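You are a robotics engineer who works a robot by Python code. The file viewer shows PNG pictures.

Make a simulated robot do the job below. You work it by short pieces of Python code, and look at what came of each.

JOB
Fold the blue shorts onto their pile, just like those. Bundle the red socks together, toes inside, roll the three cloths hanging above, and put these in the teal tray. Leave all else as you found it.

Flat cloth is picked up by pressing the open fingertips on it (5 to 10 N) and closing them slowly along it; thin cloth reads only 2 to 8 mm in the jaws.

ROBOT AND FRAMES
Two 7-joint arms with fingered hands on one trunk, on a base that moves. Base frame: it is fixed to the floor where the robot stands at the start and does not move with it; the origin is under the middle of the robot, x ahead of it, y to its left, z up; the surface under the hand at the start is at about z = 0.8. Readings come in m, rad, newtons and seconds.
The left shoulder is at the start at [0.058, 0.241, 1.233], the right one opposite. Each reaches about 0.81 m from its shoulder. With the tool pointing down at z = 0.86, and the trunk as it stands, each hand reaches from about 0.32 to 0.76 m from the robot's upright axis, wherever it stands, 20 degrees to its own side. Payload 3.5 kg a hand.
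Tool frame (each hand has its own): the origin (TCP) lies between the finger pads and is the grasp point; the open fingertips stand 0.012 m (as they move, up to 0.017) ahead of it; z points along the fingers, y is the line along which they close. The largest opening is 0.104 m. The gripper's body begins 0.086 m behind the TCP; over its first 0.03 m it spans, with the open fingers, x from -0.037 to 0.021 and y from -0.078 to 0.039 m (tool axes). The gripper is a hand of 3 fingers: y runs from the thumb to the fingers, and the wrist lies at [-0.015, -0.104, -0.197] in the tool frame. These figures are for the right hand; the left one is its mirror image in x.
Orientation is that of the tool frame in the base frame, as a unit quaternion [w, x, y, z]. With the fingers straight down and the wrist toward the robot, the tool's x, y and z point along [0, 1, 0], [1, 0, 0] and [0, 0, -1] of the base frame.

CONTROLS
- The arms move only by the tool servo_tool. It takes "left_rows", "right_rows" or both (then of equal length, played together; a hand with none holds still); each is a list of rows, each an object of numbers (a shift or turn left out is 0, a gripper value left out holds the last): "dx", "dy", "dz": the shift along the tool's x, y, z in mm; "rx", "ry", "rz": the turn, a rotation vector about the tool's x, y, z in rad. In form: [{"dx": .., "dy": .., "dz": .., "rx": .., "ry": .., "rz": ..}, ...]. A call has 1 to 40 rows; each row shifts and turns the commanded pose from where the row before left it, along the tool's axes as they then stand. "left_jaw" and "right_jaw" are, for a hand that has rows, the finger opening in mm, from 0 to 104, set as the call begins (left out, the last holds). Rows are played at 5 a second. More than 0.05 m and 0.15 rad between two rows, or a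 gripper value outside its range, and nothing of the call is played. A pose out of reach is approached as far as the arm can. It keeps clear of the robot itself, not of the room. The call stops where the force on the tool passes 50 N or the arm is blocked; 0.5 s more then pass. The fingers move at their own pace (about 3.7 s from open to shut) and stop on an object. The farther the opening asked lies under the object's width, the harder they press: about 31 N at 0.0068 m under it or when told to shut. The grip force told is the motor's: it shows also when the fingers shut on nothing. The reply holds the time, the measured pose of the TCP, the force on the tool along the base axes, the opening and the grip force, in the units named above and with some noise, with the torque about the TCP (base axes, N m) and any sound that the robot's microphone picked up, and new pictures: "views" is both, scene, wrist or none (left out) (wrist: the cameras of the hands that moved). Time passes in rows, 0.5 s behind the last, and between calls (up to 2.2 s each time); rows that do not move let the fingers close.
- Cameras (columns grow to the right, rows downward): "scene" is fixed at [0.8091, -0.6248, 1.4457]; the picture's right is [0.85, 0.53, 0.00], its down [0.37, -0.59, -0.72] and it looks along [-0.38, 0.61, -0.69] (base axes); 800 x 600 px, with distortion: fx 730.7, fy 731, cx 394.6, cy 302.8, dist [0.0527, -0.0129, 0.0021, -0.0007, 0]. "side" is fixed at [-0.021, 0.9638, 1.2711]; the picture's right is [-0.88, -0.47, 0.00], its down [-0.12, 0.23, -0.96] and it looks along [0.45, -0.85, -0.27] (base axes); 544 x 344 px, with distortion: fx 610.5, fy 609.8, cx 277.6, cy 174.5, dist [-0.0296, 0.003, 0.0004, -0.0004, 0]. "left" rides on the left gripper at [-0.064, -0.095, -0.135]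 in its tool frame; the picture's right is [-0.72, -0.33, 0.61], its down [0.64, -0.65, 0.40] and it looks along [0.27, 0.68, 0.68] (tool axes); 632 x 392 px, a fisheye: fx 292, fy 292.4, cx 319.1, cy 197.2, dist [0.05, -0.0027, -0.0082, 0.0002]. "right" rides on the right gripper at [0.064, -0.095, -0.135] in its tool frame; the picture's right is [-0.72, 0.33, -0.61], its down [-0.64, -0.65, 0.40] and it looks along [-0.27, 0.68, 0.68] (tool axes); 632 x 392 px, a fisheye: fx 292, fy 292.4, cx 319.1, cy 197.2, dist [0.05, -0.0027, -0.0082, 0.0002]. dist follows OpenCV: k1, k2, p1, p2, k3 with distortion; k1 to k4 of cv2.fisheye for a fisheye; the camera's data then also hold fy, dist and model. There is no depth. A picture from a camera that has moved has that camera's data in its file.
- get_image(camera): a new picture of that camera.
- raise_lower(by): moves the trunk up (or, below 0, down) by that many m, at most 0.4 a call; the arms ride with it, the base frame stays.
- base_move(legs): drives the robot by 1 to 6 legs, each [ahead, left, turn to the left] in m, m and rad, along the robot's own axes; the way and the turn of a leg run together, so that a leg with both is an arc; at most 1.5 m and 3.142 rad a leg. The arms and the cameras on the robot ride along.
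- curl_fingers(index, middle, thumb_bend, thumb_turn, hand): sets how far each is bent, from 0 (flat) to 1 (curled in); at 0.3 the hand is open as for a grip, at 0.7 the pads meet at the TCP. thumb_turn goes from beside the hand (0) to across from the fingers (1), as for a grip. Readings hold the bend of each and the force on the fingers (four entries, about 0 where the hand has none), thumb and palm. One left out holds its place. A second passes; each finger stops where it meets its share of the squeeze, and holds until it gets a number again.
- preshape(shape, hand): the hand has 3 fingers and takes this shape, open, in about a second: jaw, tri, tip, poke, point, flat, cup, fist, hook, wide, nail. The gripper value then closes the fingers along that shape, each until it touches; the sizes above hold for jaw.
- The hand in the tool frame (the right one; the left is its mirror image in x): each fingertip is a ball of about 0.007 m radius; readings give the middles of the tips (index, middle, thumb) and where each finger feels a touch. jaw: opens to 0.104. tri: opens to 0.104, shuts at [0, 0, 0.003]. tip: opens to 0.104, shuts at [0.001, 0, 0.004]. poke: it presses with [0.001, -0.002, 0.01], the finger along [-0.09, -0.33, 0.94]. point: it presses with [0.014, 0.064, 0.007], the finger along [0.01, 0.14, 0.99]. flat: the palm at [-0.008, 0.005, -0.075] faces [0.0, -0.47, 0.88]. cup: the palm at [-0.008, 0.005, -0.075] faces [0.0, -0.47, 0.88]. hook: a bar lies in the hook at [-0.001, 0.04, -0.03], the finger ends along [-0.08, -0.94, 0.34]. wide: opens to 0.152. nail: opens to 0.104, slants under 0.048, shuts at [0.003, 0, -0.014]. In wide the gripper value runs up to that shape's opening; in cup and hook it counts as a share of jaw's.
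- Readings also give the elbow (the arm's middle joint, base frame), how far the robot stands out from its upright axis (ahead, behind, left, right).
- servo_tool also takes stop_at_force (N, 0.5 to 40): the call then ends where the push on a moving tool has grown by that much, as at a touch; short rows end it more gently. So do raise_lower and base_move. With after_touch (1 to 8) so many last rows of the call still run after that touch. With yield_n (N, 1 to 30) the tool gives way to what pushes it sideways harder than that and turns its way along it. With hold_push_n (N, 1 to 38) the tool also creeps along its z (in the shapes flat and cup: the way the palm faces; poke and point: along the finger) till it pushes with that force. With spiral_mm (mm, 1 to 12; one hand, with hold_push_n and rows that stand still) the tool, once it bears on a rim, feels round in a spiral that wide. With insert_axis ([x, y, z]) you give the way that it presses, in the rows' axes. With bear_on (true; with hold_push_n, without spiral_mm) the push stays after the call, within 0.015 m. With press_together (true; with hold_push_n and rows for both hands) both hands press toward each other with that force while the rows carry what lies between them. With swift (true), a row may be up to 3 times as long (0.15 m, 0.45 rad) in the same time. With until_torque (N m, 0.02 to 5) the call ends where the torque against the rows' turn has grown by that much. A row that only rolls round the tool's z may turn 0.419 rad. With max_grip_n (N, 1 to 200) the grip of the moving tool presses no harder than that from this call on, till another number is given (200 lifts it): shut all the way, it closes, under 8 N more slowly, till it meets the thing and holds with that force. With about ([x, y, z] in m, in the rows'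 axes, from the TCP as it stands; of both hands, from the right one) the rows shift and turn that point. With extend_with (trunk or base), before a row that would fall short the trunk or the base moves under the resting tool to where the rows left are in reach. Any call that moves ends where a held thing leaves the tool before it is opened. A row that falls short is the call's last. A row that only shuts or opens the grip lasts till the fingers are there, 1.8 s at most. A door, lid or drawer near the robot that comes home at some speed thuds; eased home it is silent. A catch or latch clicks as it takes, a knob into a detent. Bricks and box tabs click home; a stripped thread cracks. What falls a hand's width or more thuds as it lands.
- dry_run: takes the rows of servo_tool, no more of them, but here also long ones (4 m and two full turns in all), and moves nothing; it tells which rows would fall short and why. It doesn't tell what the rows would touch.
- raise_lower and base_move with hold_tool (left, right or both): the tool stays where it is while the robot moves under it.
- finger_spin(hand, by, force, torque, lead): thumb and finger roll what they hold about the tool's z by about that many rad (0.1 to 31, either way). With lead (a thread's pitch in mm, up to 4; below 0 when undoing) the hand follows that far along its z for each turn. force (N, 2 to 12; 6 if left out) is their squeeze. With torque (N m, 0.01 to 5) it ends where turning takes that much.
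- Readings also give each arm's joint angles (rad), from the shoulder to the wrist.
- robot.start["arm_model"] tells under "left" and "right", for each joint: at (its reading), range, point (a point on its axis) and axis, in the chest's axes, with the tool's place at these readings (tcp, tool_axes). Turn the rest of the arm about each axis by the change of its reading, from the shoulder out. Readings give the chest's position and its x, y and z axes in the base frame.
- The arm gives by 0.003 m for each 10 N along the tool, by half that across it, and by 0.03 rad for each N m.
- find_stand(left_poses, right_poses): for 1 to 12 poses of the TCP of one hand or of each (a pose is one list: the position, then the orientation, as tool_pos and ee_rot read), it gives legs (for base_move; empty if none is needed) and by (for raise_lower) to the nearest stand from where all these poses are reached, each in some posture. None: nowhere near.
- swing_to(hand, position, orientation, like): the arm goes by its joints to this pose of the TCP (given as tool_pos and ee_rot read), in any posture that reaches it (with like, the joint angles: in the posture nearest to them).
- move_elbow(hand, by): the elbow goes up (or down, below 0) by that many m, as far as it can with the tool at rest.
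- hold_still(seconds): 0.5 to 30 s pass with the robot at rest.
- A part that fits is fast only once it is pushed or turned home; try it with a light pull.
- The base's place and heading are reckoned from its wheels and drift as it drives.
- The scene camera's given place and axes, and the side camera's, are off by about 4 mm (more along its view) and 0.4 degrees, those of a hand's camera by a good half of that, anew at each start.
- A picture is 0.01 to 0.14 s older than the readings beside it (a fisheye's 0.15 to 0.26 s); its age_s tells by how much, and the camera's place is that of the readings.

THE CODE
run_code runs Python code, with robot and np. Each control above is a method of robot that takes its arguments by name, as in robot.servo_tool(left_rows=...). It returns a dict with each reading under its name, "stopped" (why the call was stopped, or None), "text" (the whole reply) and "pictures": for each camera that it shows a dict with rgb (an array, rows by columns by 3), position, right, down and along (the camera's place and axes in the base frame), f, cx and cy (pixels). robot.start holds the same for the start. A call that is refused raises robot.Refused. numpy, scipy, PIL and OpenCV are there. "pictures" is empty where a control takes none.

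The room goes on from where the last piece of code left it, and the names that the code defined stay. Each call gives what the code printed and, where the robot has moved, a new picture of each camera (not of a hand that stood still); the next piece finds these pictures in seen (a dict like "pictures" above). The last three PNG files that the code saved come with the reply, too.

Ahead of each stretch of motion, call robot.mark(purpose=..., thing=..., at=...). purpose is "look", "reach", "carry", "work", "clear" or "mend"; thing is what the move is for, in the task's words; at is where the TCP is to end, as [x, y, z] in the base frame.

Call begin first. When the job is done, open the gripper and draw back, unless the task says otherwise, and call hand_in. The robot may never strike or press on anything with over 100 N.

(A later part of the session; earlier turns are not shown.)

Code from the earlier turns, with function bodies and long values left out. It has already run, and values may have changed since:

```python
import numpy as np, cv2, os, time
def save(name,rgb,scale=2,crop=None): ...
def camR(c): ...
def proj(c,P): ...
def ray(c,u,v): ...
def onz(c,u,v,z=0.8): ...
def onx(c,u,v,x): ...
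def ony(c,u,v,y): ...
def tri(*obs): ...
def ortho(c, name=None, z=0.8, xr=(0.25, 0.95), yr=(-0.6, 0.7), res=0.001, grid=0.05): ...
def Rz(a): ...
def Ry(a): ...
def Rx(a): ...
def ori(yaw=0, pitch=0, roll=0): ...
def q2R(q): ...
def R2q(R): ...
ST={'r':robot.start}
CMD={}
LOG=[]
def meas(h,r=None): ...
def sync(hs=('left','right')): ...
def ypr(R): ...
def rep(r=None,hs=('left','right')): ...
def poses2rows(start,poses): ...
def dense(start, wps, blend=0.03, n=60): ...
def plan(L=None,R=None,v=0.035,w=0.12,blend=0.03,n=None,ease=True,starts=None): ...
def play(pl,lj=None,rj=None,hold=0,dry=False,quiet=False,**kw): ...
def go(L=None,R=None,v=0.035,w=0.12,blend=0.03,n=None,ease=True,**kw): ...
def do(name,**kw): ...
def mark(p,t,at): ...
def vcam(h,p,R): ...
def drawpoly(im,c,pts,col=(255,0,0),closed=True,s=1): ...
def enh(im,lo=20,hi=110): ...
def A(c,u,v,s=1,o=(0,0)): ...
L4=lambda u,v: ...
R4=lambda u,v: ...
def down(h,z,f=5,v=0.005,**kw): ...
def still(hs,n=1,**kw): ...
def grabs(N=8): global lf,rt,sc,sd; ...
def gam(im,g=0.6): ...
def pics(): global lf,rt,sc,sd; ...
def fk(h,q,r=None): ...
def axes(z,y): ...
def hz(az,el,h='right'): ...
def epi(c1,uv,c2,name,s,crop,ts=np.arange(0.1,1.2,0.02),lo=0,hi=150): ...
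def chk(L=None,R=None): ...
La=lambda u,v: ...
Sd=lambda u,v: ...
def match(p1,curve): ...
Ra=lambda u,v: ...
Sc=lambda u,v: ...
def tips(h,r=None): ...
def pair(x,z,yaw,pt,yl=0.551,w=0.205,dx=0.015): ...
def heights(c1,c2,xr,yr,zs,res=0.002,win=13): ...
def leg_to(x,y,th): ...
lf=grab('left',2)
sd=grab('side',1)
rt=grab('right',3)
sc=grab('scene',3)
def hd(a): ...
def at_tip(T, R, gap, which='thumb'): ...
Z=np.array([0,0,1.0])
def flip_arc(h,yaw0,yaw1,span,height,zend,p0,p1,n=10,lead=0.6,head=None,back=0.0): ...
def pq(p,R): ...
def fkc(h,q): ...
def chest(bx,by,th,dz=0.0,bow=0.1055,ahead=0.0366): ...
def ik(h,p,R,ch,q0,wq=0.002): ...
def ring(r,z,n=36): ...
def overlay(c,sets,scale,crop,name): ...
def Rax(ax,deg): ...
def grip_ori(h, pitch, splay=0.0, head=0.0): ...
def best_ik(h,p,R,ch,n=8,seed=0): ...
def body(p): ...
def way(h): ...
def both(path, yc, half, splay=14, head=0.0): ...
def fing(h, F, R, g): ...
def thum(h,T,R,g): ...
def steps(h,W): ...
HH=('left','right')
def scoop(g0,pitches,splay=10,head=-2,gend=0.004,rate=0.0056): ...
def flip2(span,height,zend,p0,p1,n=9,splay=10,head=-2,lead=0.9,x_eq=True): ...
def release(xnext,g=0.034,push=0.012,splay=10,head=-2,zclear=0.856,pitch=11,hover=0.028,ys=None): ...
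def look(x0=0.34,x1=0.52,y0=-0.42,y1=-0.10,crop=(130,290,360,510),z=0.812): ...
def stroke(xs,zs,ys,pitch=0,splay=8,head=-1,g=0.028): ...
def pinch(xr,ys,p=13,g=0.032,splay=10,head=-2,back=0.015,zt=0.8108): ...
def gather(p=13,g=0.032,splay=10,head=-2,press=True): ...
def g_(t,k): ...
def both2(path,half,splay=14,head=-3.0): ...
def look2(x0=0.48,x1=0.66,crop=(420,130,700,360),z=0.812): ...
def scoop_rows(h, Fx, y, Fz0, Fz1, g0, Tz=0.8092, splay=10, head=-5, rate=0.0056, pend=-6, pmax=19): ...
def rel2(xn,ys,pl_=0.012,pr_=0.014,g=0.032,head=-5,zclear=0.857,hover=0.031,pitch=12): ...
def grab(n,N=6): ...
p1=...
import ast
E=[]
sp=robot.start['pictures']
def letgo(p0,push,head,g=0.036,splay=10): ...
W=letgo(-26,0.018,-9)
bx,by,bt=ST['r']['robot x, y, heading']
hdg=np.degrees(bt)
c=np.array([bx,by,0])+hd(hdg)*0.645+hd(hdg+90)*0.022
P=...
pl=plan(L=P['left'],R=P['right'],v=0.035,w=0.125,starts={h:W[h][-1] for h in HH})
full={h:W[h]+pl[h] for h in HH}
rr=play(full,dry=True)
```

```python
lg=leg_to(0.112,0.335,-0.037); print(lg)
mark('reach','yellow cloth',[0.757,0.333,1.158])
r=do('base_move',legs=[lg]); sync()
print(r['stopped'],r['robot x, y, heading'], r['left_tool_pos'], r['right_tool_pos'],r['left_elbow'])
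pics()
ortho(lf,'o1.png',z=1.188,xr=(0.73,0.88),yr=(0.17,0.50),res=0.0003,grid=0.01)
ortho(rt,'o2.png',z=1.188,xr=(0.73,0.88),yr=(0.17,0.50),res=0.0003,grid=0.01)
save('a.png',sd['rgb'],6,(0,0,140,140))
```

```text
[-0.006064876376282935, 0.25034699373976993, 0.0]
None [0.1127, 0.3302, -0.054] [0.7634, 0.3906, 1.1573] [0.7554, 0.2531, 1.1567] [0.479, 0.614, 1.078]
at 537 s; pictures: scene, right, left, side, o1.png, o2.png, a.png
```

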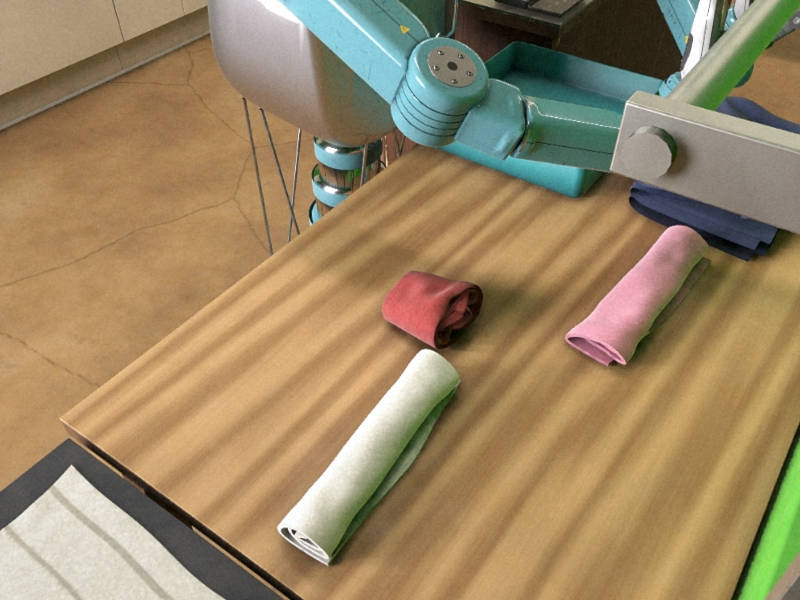

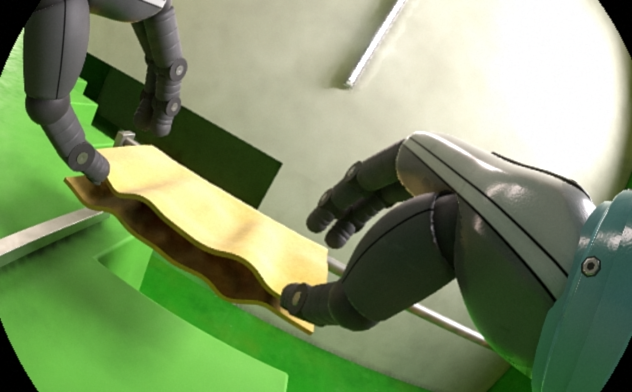

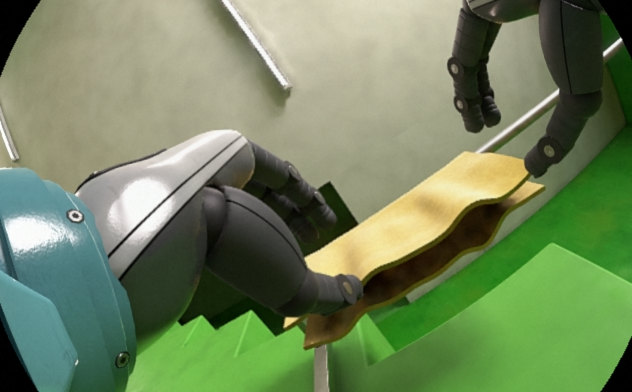

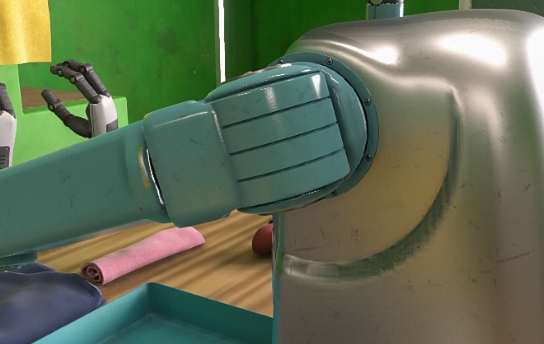

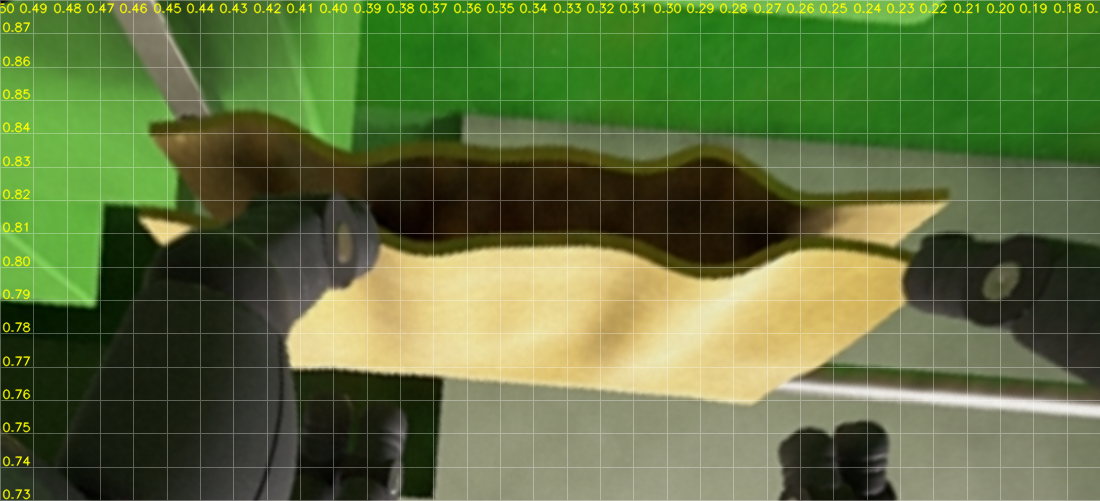

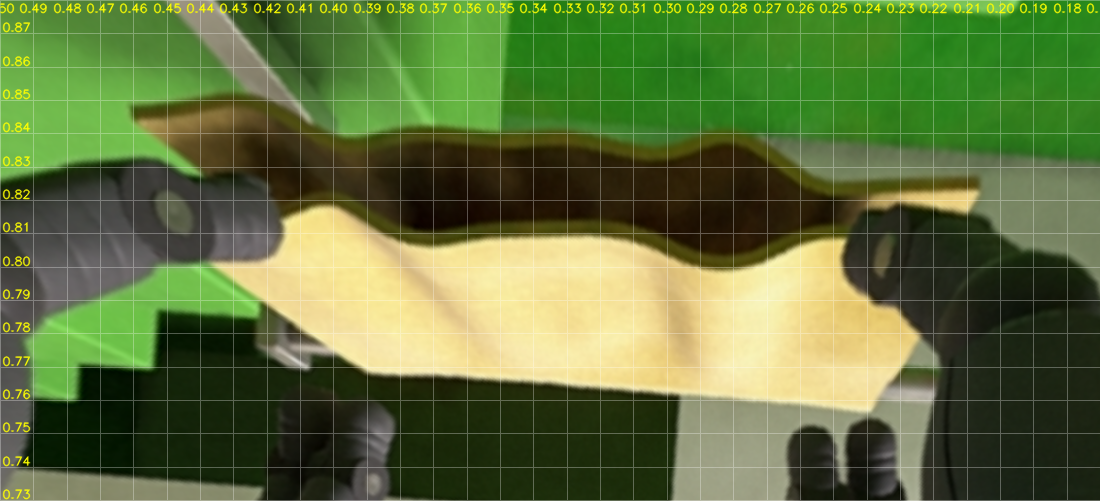

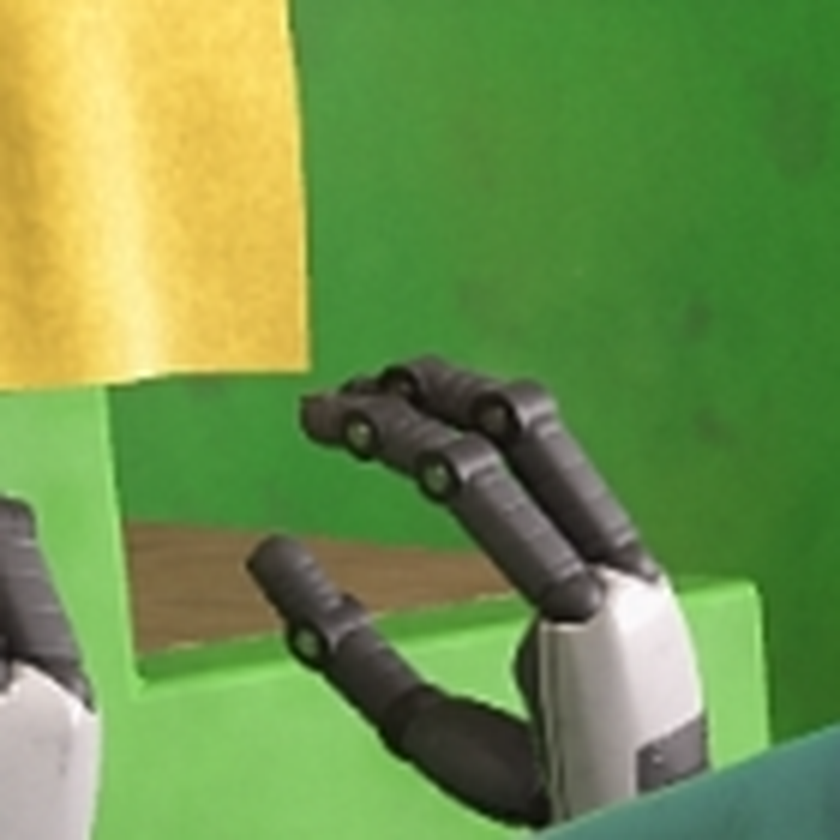

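```python
for (u,v,x) in ((51.3,62.2,0.803),(30,62.3,0.807),(18,64,0.80),(2,65,0.808)): print(onx(sd,u,v,x).round(4))
for t in tips('right'): print(t.round(3),np.round(proj(sd,t),1)*6)
sync()
g=0.036
TT={'left':np.array([0.829,0.419]),'right':np.array([0.816,0.275])}
wp={h:[thum(h,[TT[h][0]-0.002,TT[h][1],1.157],grip_ori(h,127,14,-3),g),thum(h,[TT[h][0]+0.001,TT[h][1],1.191],grip_ori(h,127,14,-3),g)] for h in HH}
pl=plan(L=wp['left'],R=wp['right'],v=0.013,blend=0.012)
rr=play(pl,dry=True)
if 'every row' in rr['text']:
    play(pl)
    pics()
    print(tips('left'),tips('right'))
    ortho(lf,'o1.png',z=1.188,xr=(0.76,0.88),yr=(0.18,0.49),res=0.0003,grid=0.01)
    ortho(rt,'o2.png',z=1.188,xr=(0.76,0.88),yr=(0.18,0.49),res=0.0003,grid=0.01)
    save('a.png',sd['rgb'],6,(0,0,140,140))
```

```text
[0.803  0.2232 1.1821]
[0.807  0.2639 1.185 ]
[0.8    0.2936 1.185 ]
[0.808  0.3172 1.185 ]
[0.742 0.261 1.178] [361.2 408. ]
[0.745 0.244 1.18 ] [399.6 394.8]
[0.773 0.253 1.138] [316.2 549. ]
dry 8 every row is in reach
left fingertips at the last pose, as now bent (base frame): [[0.799, 0.414, 1.231], [0.803, 0.431, 1.234], [0.83, 0.419, 1.191]]
right fingertips at the last pose, as now bent (base frame): [[0.787, 0.282, 1.231], [0.789, 0.266, 1.234], [0.817, 0.275, 1.191]]
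t 538.9 stopped: None
  left [0.8122 0.4203 1.2097] ypr [-14.3 126.3   8.4] err [ 0.1 -0.4 -0.3] F [-1.9, 1.2, 1.8] gap 0.0366 grip 0.0 ff [0.0, 0.1, 0.0, 0.0, 0.1, 0.1] q [ 1.48  0.25 -1.74  0.73 -1.61 -1.57  2.82]
  right [0.7992 0.2751 1.2102] ypr [  8.1 126.4  -8.6] err [ 0.2 -0.1  0.2] F [-4.0, -3.0, 2.6] gap 0.037 grip 0.0 ff [0.0, 0.0, 0.0, 0.1, 0.0, 0.0] q [ 1.39 -0.03 -1.43  0.52 -1.9  -1.46  2.75]
   ["left joints allow a turn about the tool's z of: [1.92, -0.349]", "right joints allow a turn about the tool's z of: [0.349, -1.745]"]
[[0.7983 0.4149 1.2311]
 [0.8026 0.4301 1.2338]
 [0.8293 0.4188 1.1903]] [[0.786  0.2829 1.2316]
 [0.7888 0.2665 1.2336]
 [0.8171 0.2749 1.1915]]
at 539 s; pictures: scene, right, left, side, o1.png, o2.png, a.png
```

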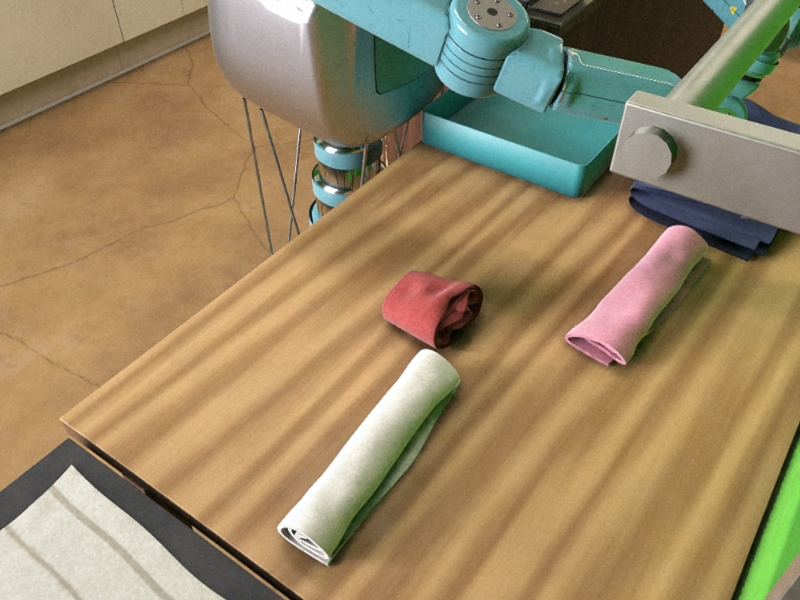

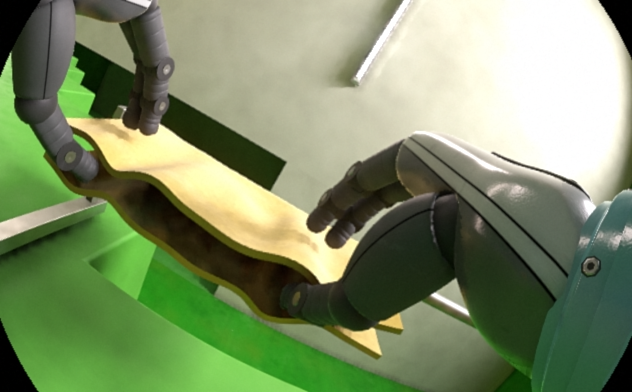

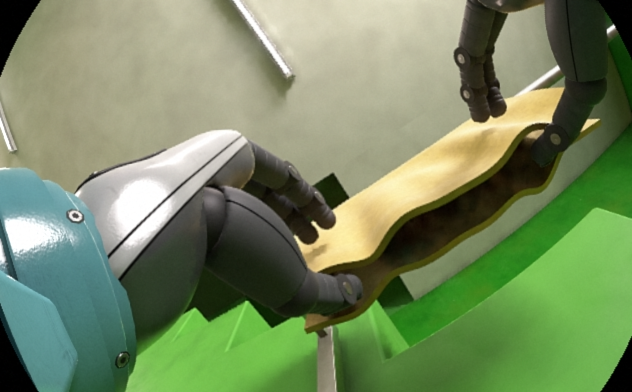

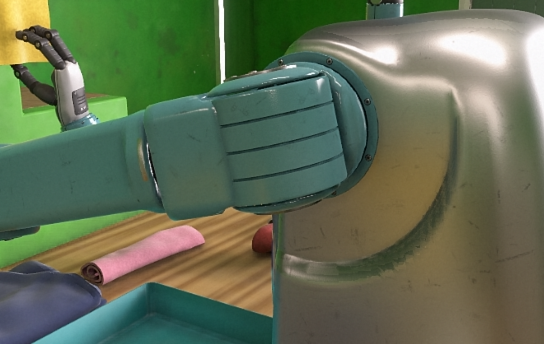

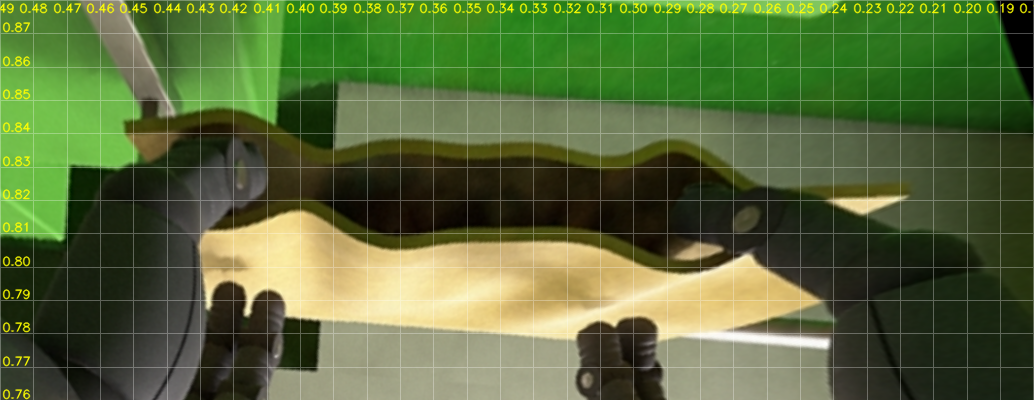

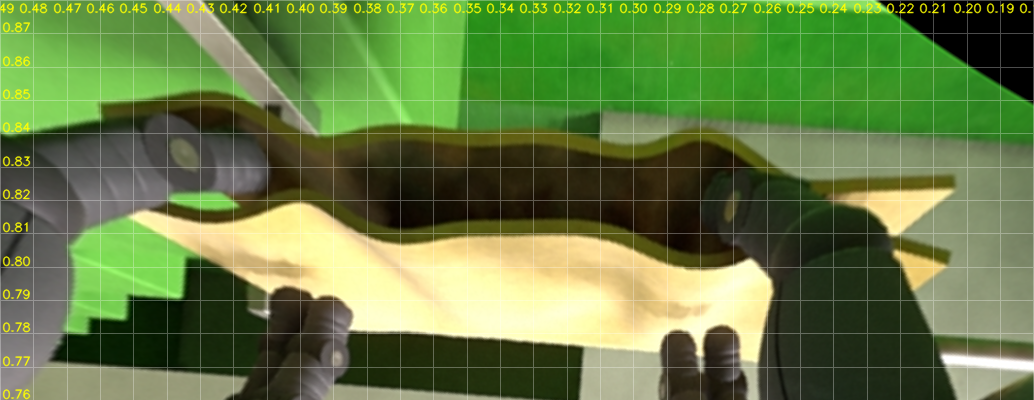

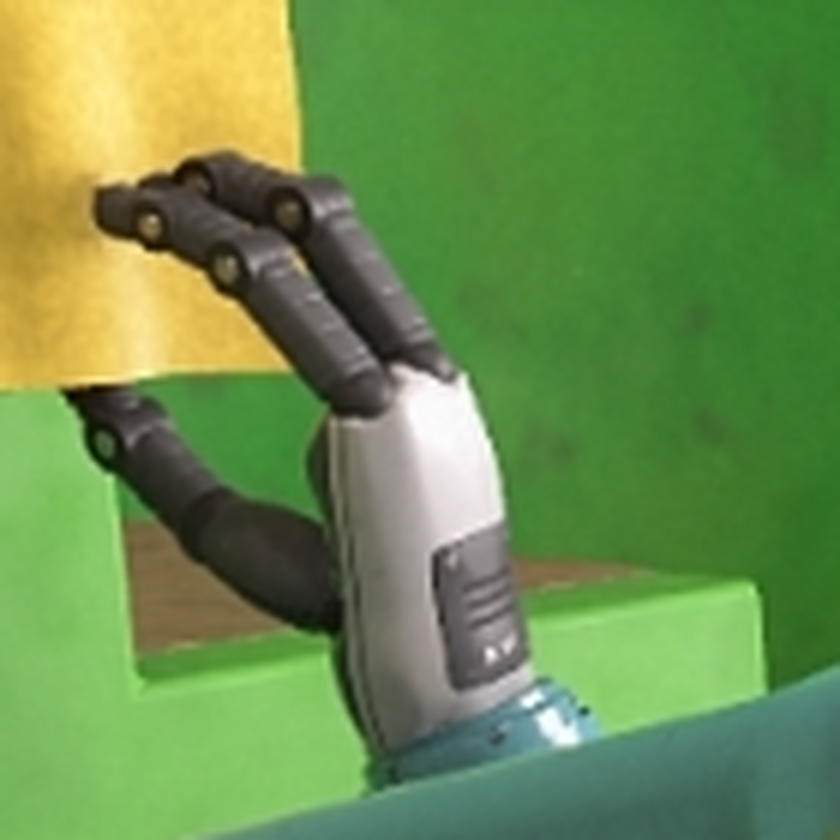

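```python
sync()
W={h:[(CMD[h][0]+np.array([-0.004,0,-0.004])*s,CMD[h][1]) for s in np.linspace(0,1,8)[1:]] for h in HH}
play(W,lj=0,rj=0,hold=1)
for h in HH:
    t=tips(h); print(h,t.round(4).tolist(), round(np.linalg.norm(t[:2].mean(0)-t[2]),4), ST['r'][h+'_fingertips'])
pics()
save('b.png',lf['rgb'],2); save('c.png',rt['rgb'],2)
```

```text
t 543.0 stopped: None
  left [0.8076 0.4206 1.2062] ypr [-14.3 126.2   8.3] err [-0.6  0.3  0.5] F [-2.5, 1.4, 1.7] gap 0.0 grip 14.7 ff [0.0, 0.0, 0.1, 0.1, 0.0, 0.1] q [ 1.48  0.27 -1.74  0.78 -1.61 -1.58  2.79]
  right [0.7952 0.2754 1.206 ] ypr [  8.1 126.4  -8.6] err [ 0.   0.3 -0.2] F [-3.8, -2.8, 2.9] gap 0.0 grip 15.5 ff [0.0, 0.1, 0.0, 0.1, 0.0, 0.0] q [ 1.37 -0.   -1.44  0.57 -1.9  -1.46  2.72]
   ["left joints allow a turn about the tool's z of: [1.92, -0.349]", "right joints allow a turn about the tool's z of: [0.349, -1.745]"]
left [[0.8081, 0.4148, 1.2122], [0.812, 0.429, 1.2114], [0.8185, 0.419, 1.1997]] 0.0151 [[-0.0046, 0.0043, 0.0055], [0.0099, 0.0018, 0.004], [0.0002, -0.0118, 0.005]]
right [[0.7954, 0.2831, 1.2115], [0.7984, 0.2654, 1.2135], [0.8031, 0.2755, 1.2017]] 0.0125 [[0.0067, 0.0045, 0.0049], [-0.0114, 0.0037, 0.0049], [-0.0004, -0.0082, 0.0037]]
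at 543 s; pictures: scene, right, left, side, b.png, c.png
```

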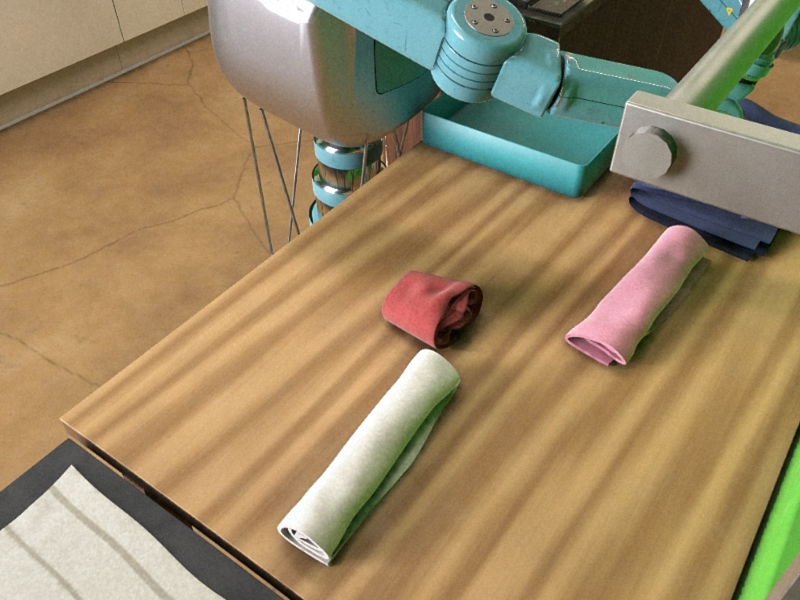

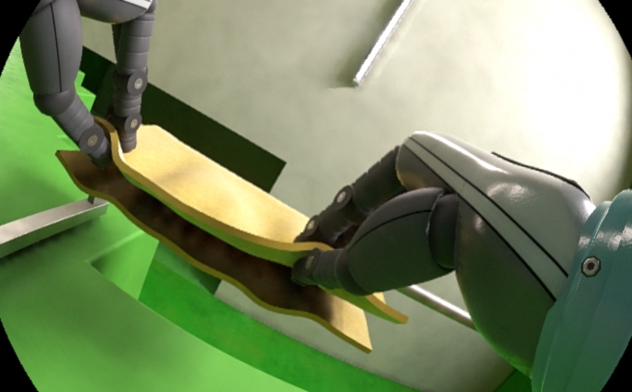

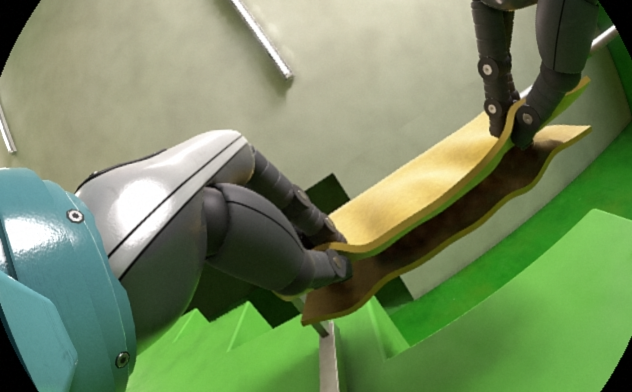

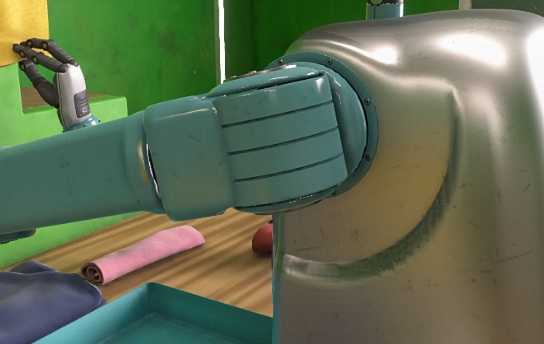

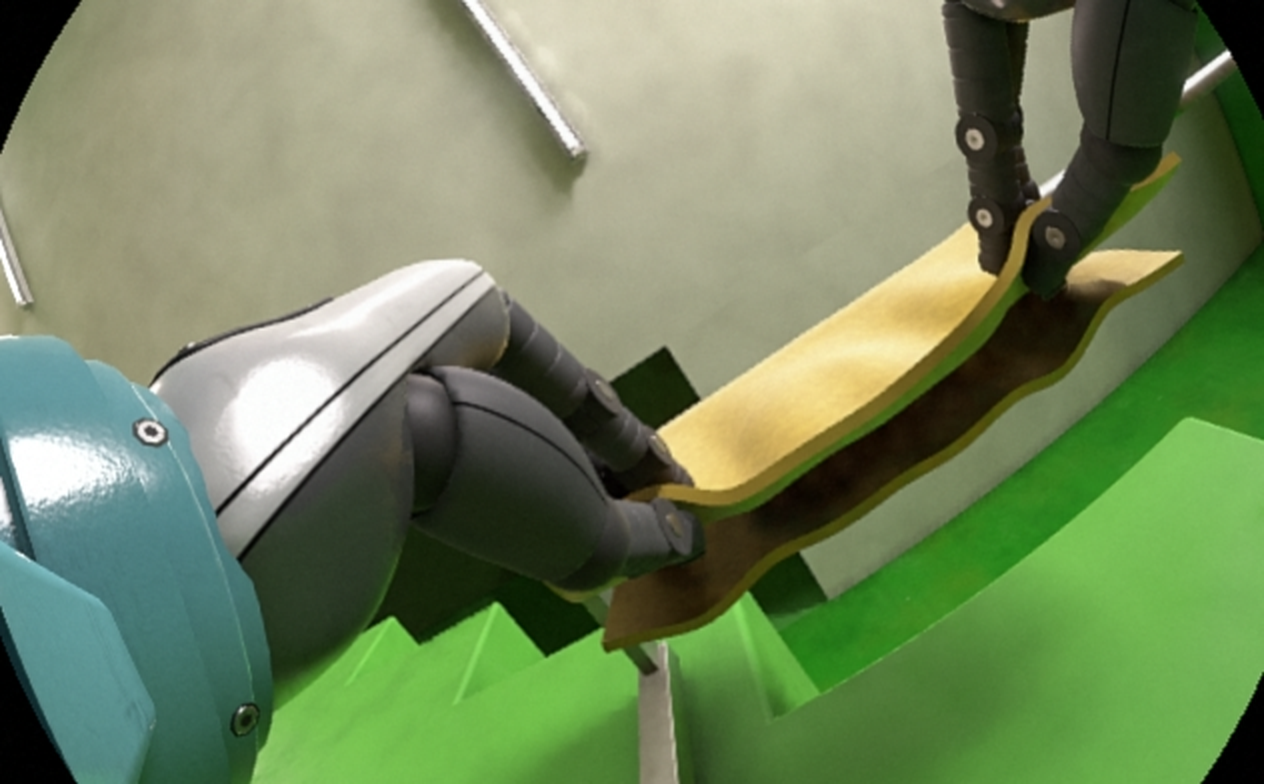

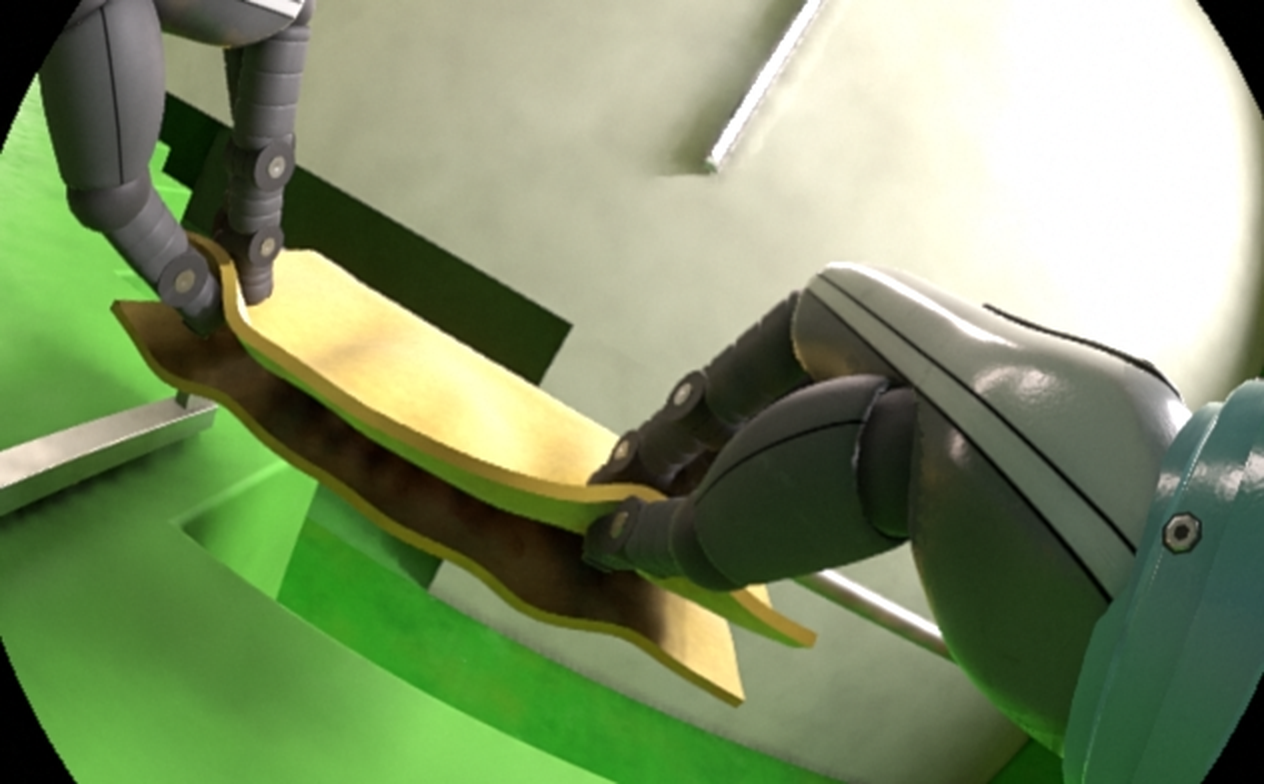

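```python
bx,by,bt=ST['r']['robot x, y, heading']
tgt=np.array([-0.052,0.155])
d=tgt-np.array([bx,by]); c_,s_=np.cos(-bt),np.sin(-bt); v=np.array([c_*d[0]-s_*d[1],s_*d[0]+c_*d[1]]); print(v)
legs=[[float(v[0]),0.0,0.0],[0.0,float(v[1]),0.0]]
mark('carry','yellow cloth',[0.372,0.148,0.85])
r=do('base_move',legs=legs); sync()
print(r['stopped'],r['robot x, y, heading'], r['left_tool_pos'], r['right_tool_pos'],r['left_elbow'])
```

```text
[-0.155  -0.1843]
None [-0.0557, 0.154, -0.056] [0.6458, 0.2411, 1.2057] [0.6321, 0.0955, 1.206] [0.326, 0.427, 1.1]
at 546 s; pictures: scene, right, left, side
```

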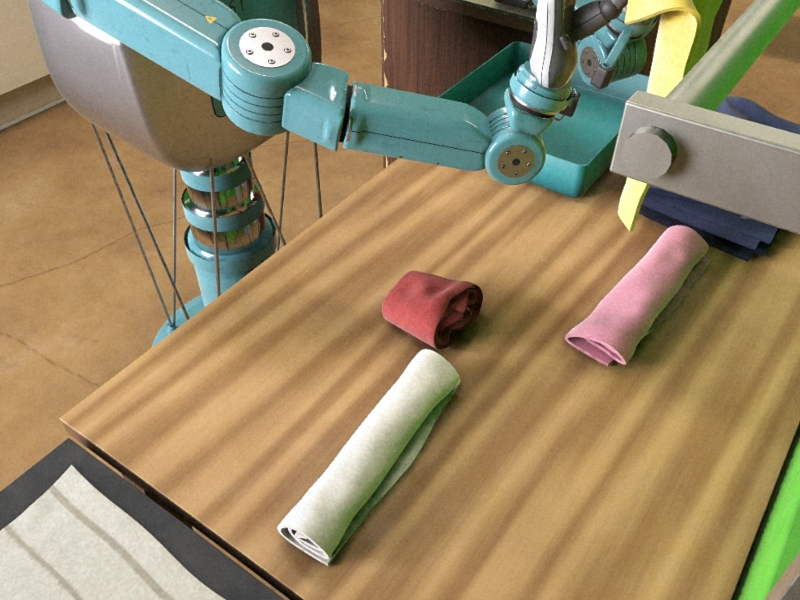

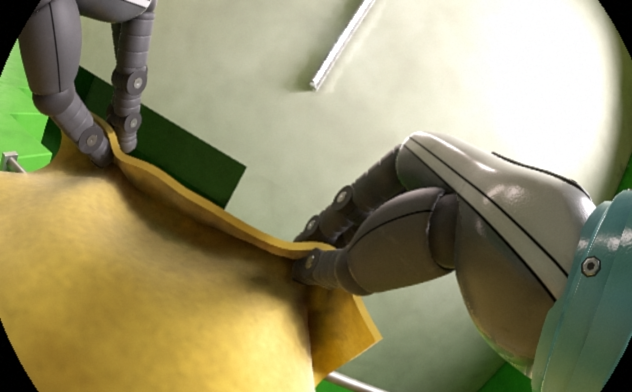

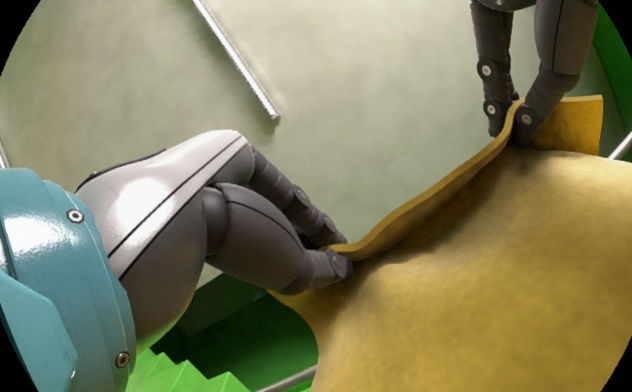

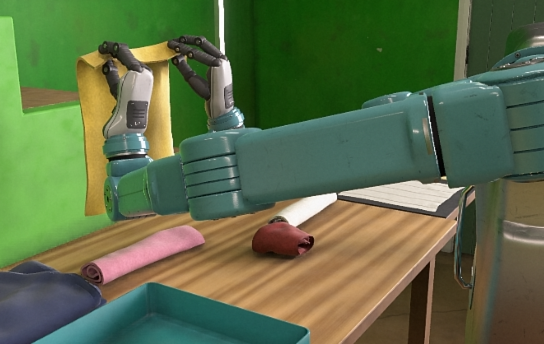

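```python
sync()
half=np.linalg.norm(CMD['left'][0]-CMD['right'][0])/2; print(half)
yl=lambda x:0.141-0.054*(x-0.5)
P2=both2([(0.622,0.146,1.165,94),(0.612,yl(0.612),1.115,66),(0.592,yl(0.592),1.062,52),(0.502,yl(0.502),0.975,32,12),(0.396,yl(0.396),0.874,8,10),(0.372,yl(0.372),0.850,0,10)],half,head=-3)
pl2=plan(L=P2['left'],R=P2['right'],v=0.024,w=0.11,blend=0.025)
rr=play(pl2,dry=True)
if 'every row' in rr['text']:
    play(pl2)
    print(ST['r']['left_elbow'],ST['r']['right_elbow'])
    pics()
    ortho(sc,'o1.png',z=0.803,xr=(0.30,0.72),yr=(-0.08,0.34),res=0.0005,grid=0.02)
    ortho(lf,'o2.png',z=0.803,xr=(0.30,0.72),yr=(-0.08,0.34),res=0.0005,grid=0.02)
    ortho(rt,'o3.png',z=0.803,xr=(0.30,0.72),yr=(-0.08,0.34),res=0.0005,grid=0.02)
```

```text
0.07312171360136469
dry 26 every row is in reach
left fingertips at the last pose, as now bent (base frame): [[0.38, 0.215, 0.846], [0.38, 0.23, 0.844], [0.364, 0.22, 0.846]]
right fingertips at the last pose, as now bent (base frame): [[0.373, 0.083, 0.846], [0.372, 0.065, 0.843], [0.36, 0.076, 0.846]]
t 553.9 stopped: None
  left [0.3759 0.2197 0.8494] ypr [ -2.9   0.1 -10.1] err [ 0.1 -1.2 -0.6] F [1.1, 0.1, 0.9] gap 0.0 grip 15.7 ff [0.0, 0.1, 0.1, 0.0, 0.1, 0.0] q [ 1.4   0.7  -1.78  2.27  0.44 -1.35  1.82]
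  right [0.3682 0.0749 0.8497] ypr [-3.2  0.1  9.9] err [ 0.   0.  -0.3] F [0.6, -0.2, 0.6] gap 0.0 grip 14.9 ff [0.1, 0.1, 0.1, 0.0, 0.1, 0.0] q [ 0.94  0.55 -1.29  2.22  0.31 -1.58  1.47]
   ["left joints allow a turn about the tool's z of: [1.222, -1.396]", "right joints allow a turn about the tool's z of: [0.524, -4.363]"]
[0.278, 0.549, 1.094] [0.202, -0.237, 0.992]
at 554 s; pictures: scene, right, left, side, o1.png, o2.png, o3.png
```

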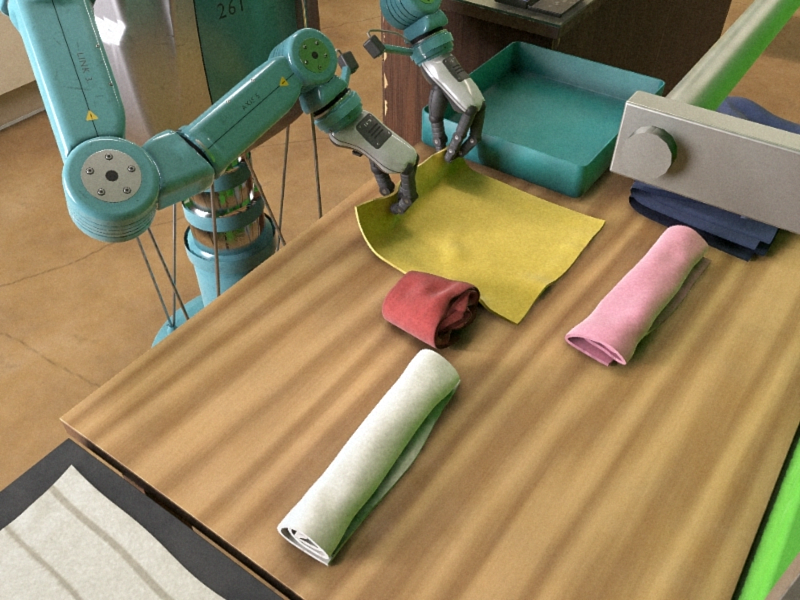

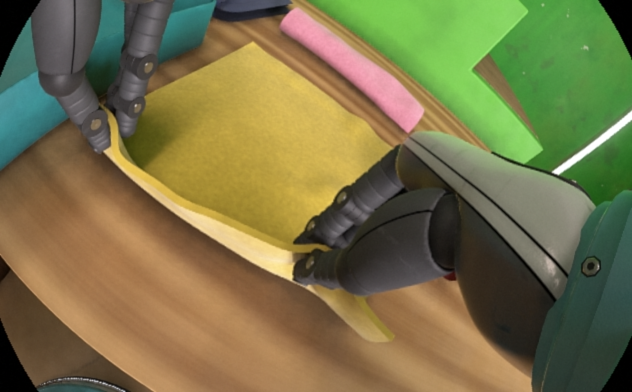

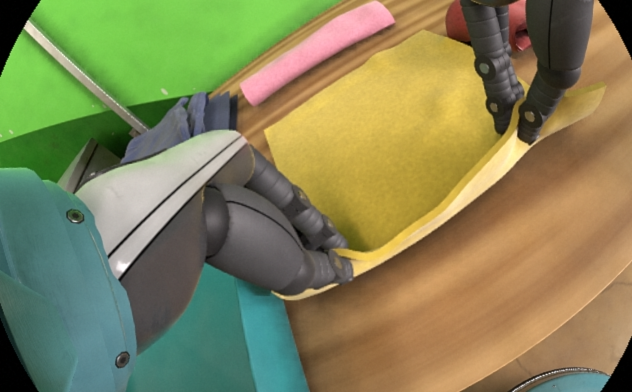

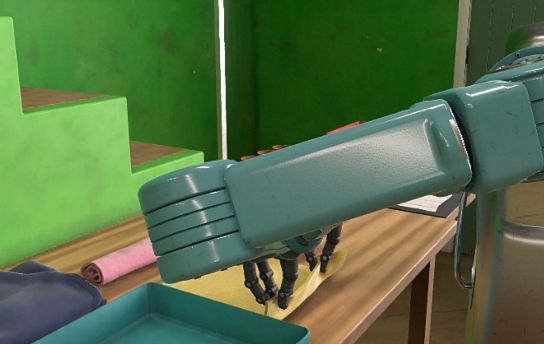

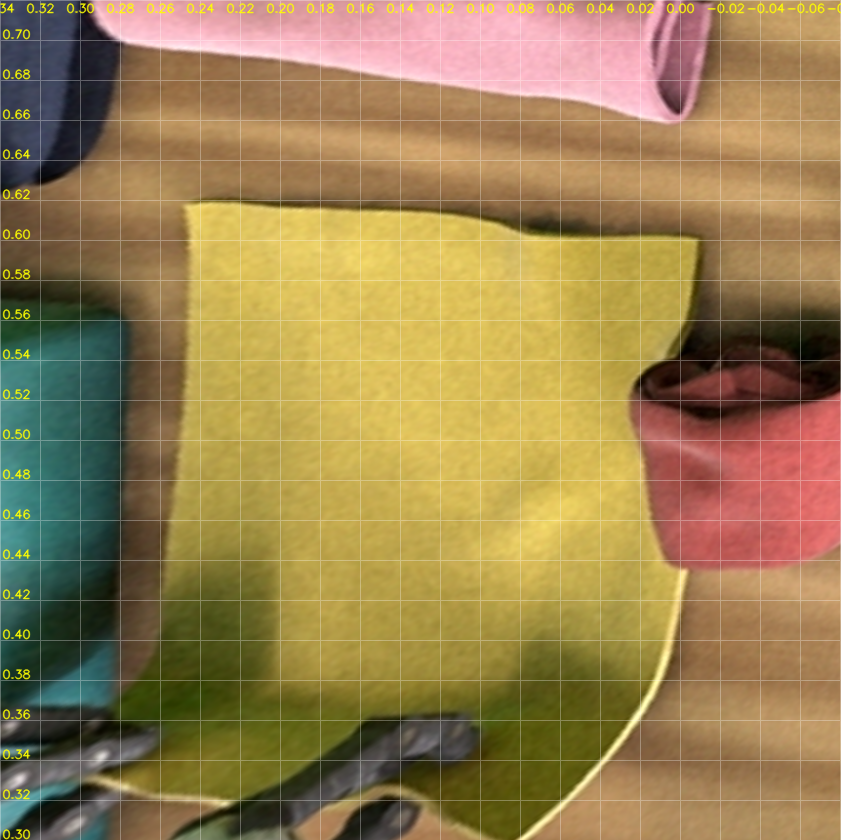

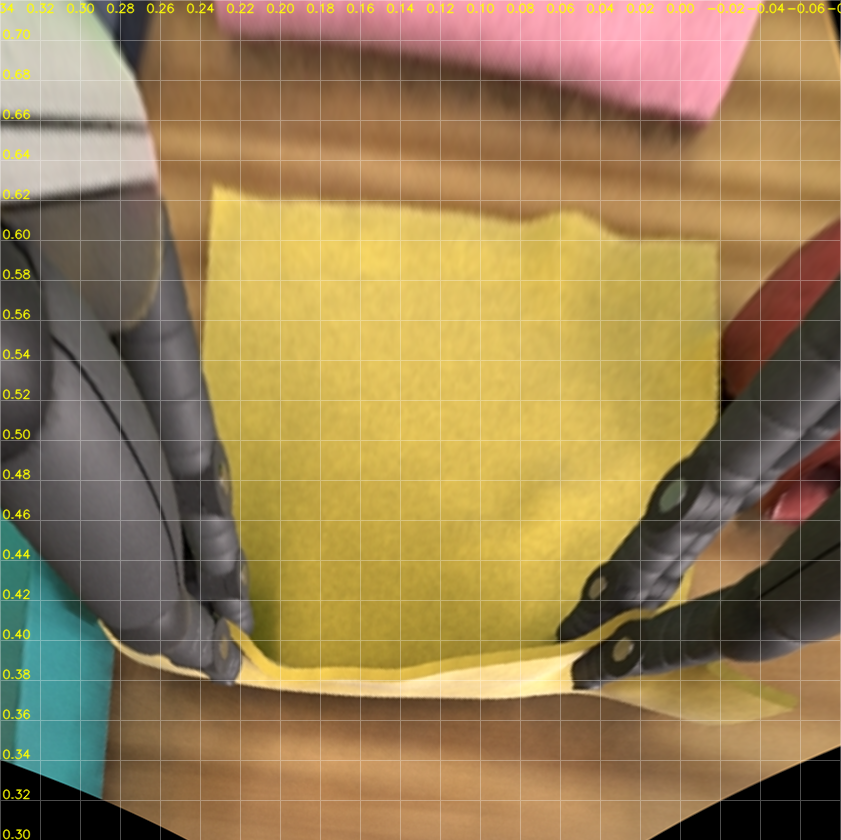

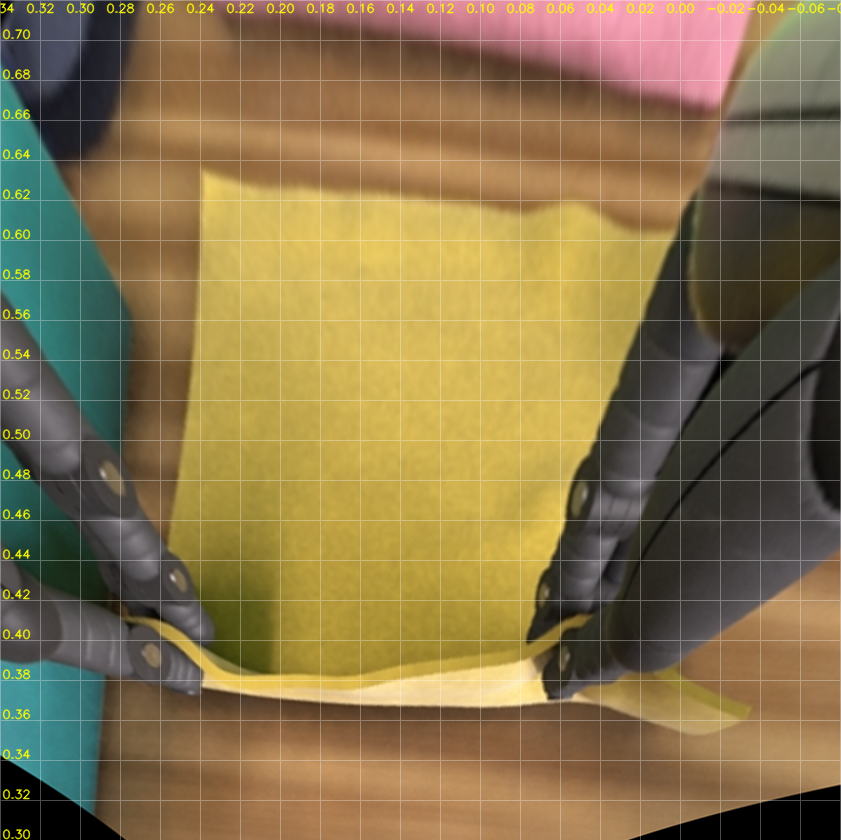

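```python
sync()
P=both2([(0.389,0.151,0.850,-16,10),(0.404,0.154,0.840,-32,10),(0.399,0.155,0.8235,-40,10)],half,head=-1.5)
pl=plan(L=P['left'],R=P['right'],v=0.012,w=0.11,blend=0.01)
rr=play(pl,dry=True)
def look3(x0=0.32,x1=0.50,crop=(330,110,610,340),z=0.812): look(x0,x1,-0.03,0.29,crop,z)
if 'every row' in rr['text']:
    mark('work','yellow cloth',[0.399,0.155,0.8235])
    play(pl)
    look3()
```

```text
dry 8 every row is in reach
left fingertips at the last pose, as now bent (base frame): [[0.401, 0.223, 0.82], [0.399, 0.238, 0.82], [0.389, 0.23, 0.829]]
right fingertips at the last pose, as now bent (base frame): [[0.399, 0.09, 0.819], [0.396, 0.072, 0.816], [0.388, 0.082, 0.826]]
t 556.6 stopped: None
  left [0.4019 0.2292 0.8242] ypr [  4.9 -40.3  -7.7] err [1.  1.1 0.7] F [1.5, 0.2, 0.4] gap 0.0 grip 15.1 ff [0.1, 0.1, 0.0, 0.0, 0.0, 0.0] q [ 1.46  0.56 -1.66  1.59  1.45 -1.25  1.18]
  right [0.3968 0.0818 0.8239] ypr [ -7.9 -40.4   7.9] err [-0.3 -0.1  0.4] F [0.9, -1.4, 0.4] gap 0.0 grip 15.1 ff [0.0, 0.0, 0.0, 0.0, 0.1, 0.0] q [ 1.1   0.33 -1.12  1.48  1.08 -1.62  1.07]
   ["left joints allow a turn about the tool's z of: [1.92, -1.571]", "right joints allow a turn about the tool's z of: [1.396, -1.745]"]
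at 557 s; pictures: scene, right, left, side, a.png, o1.png, o2.png
```

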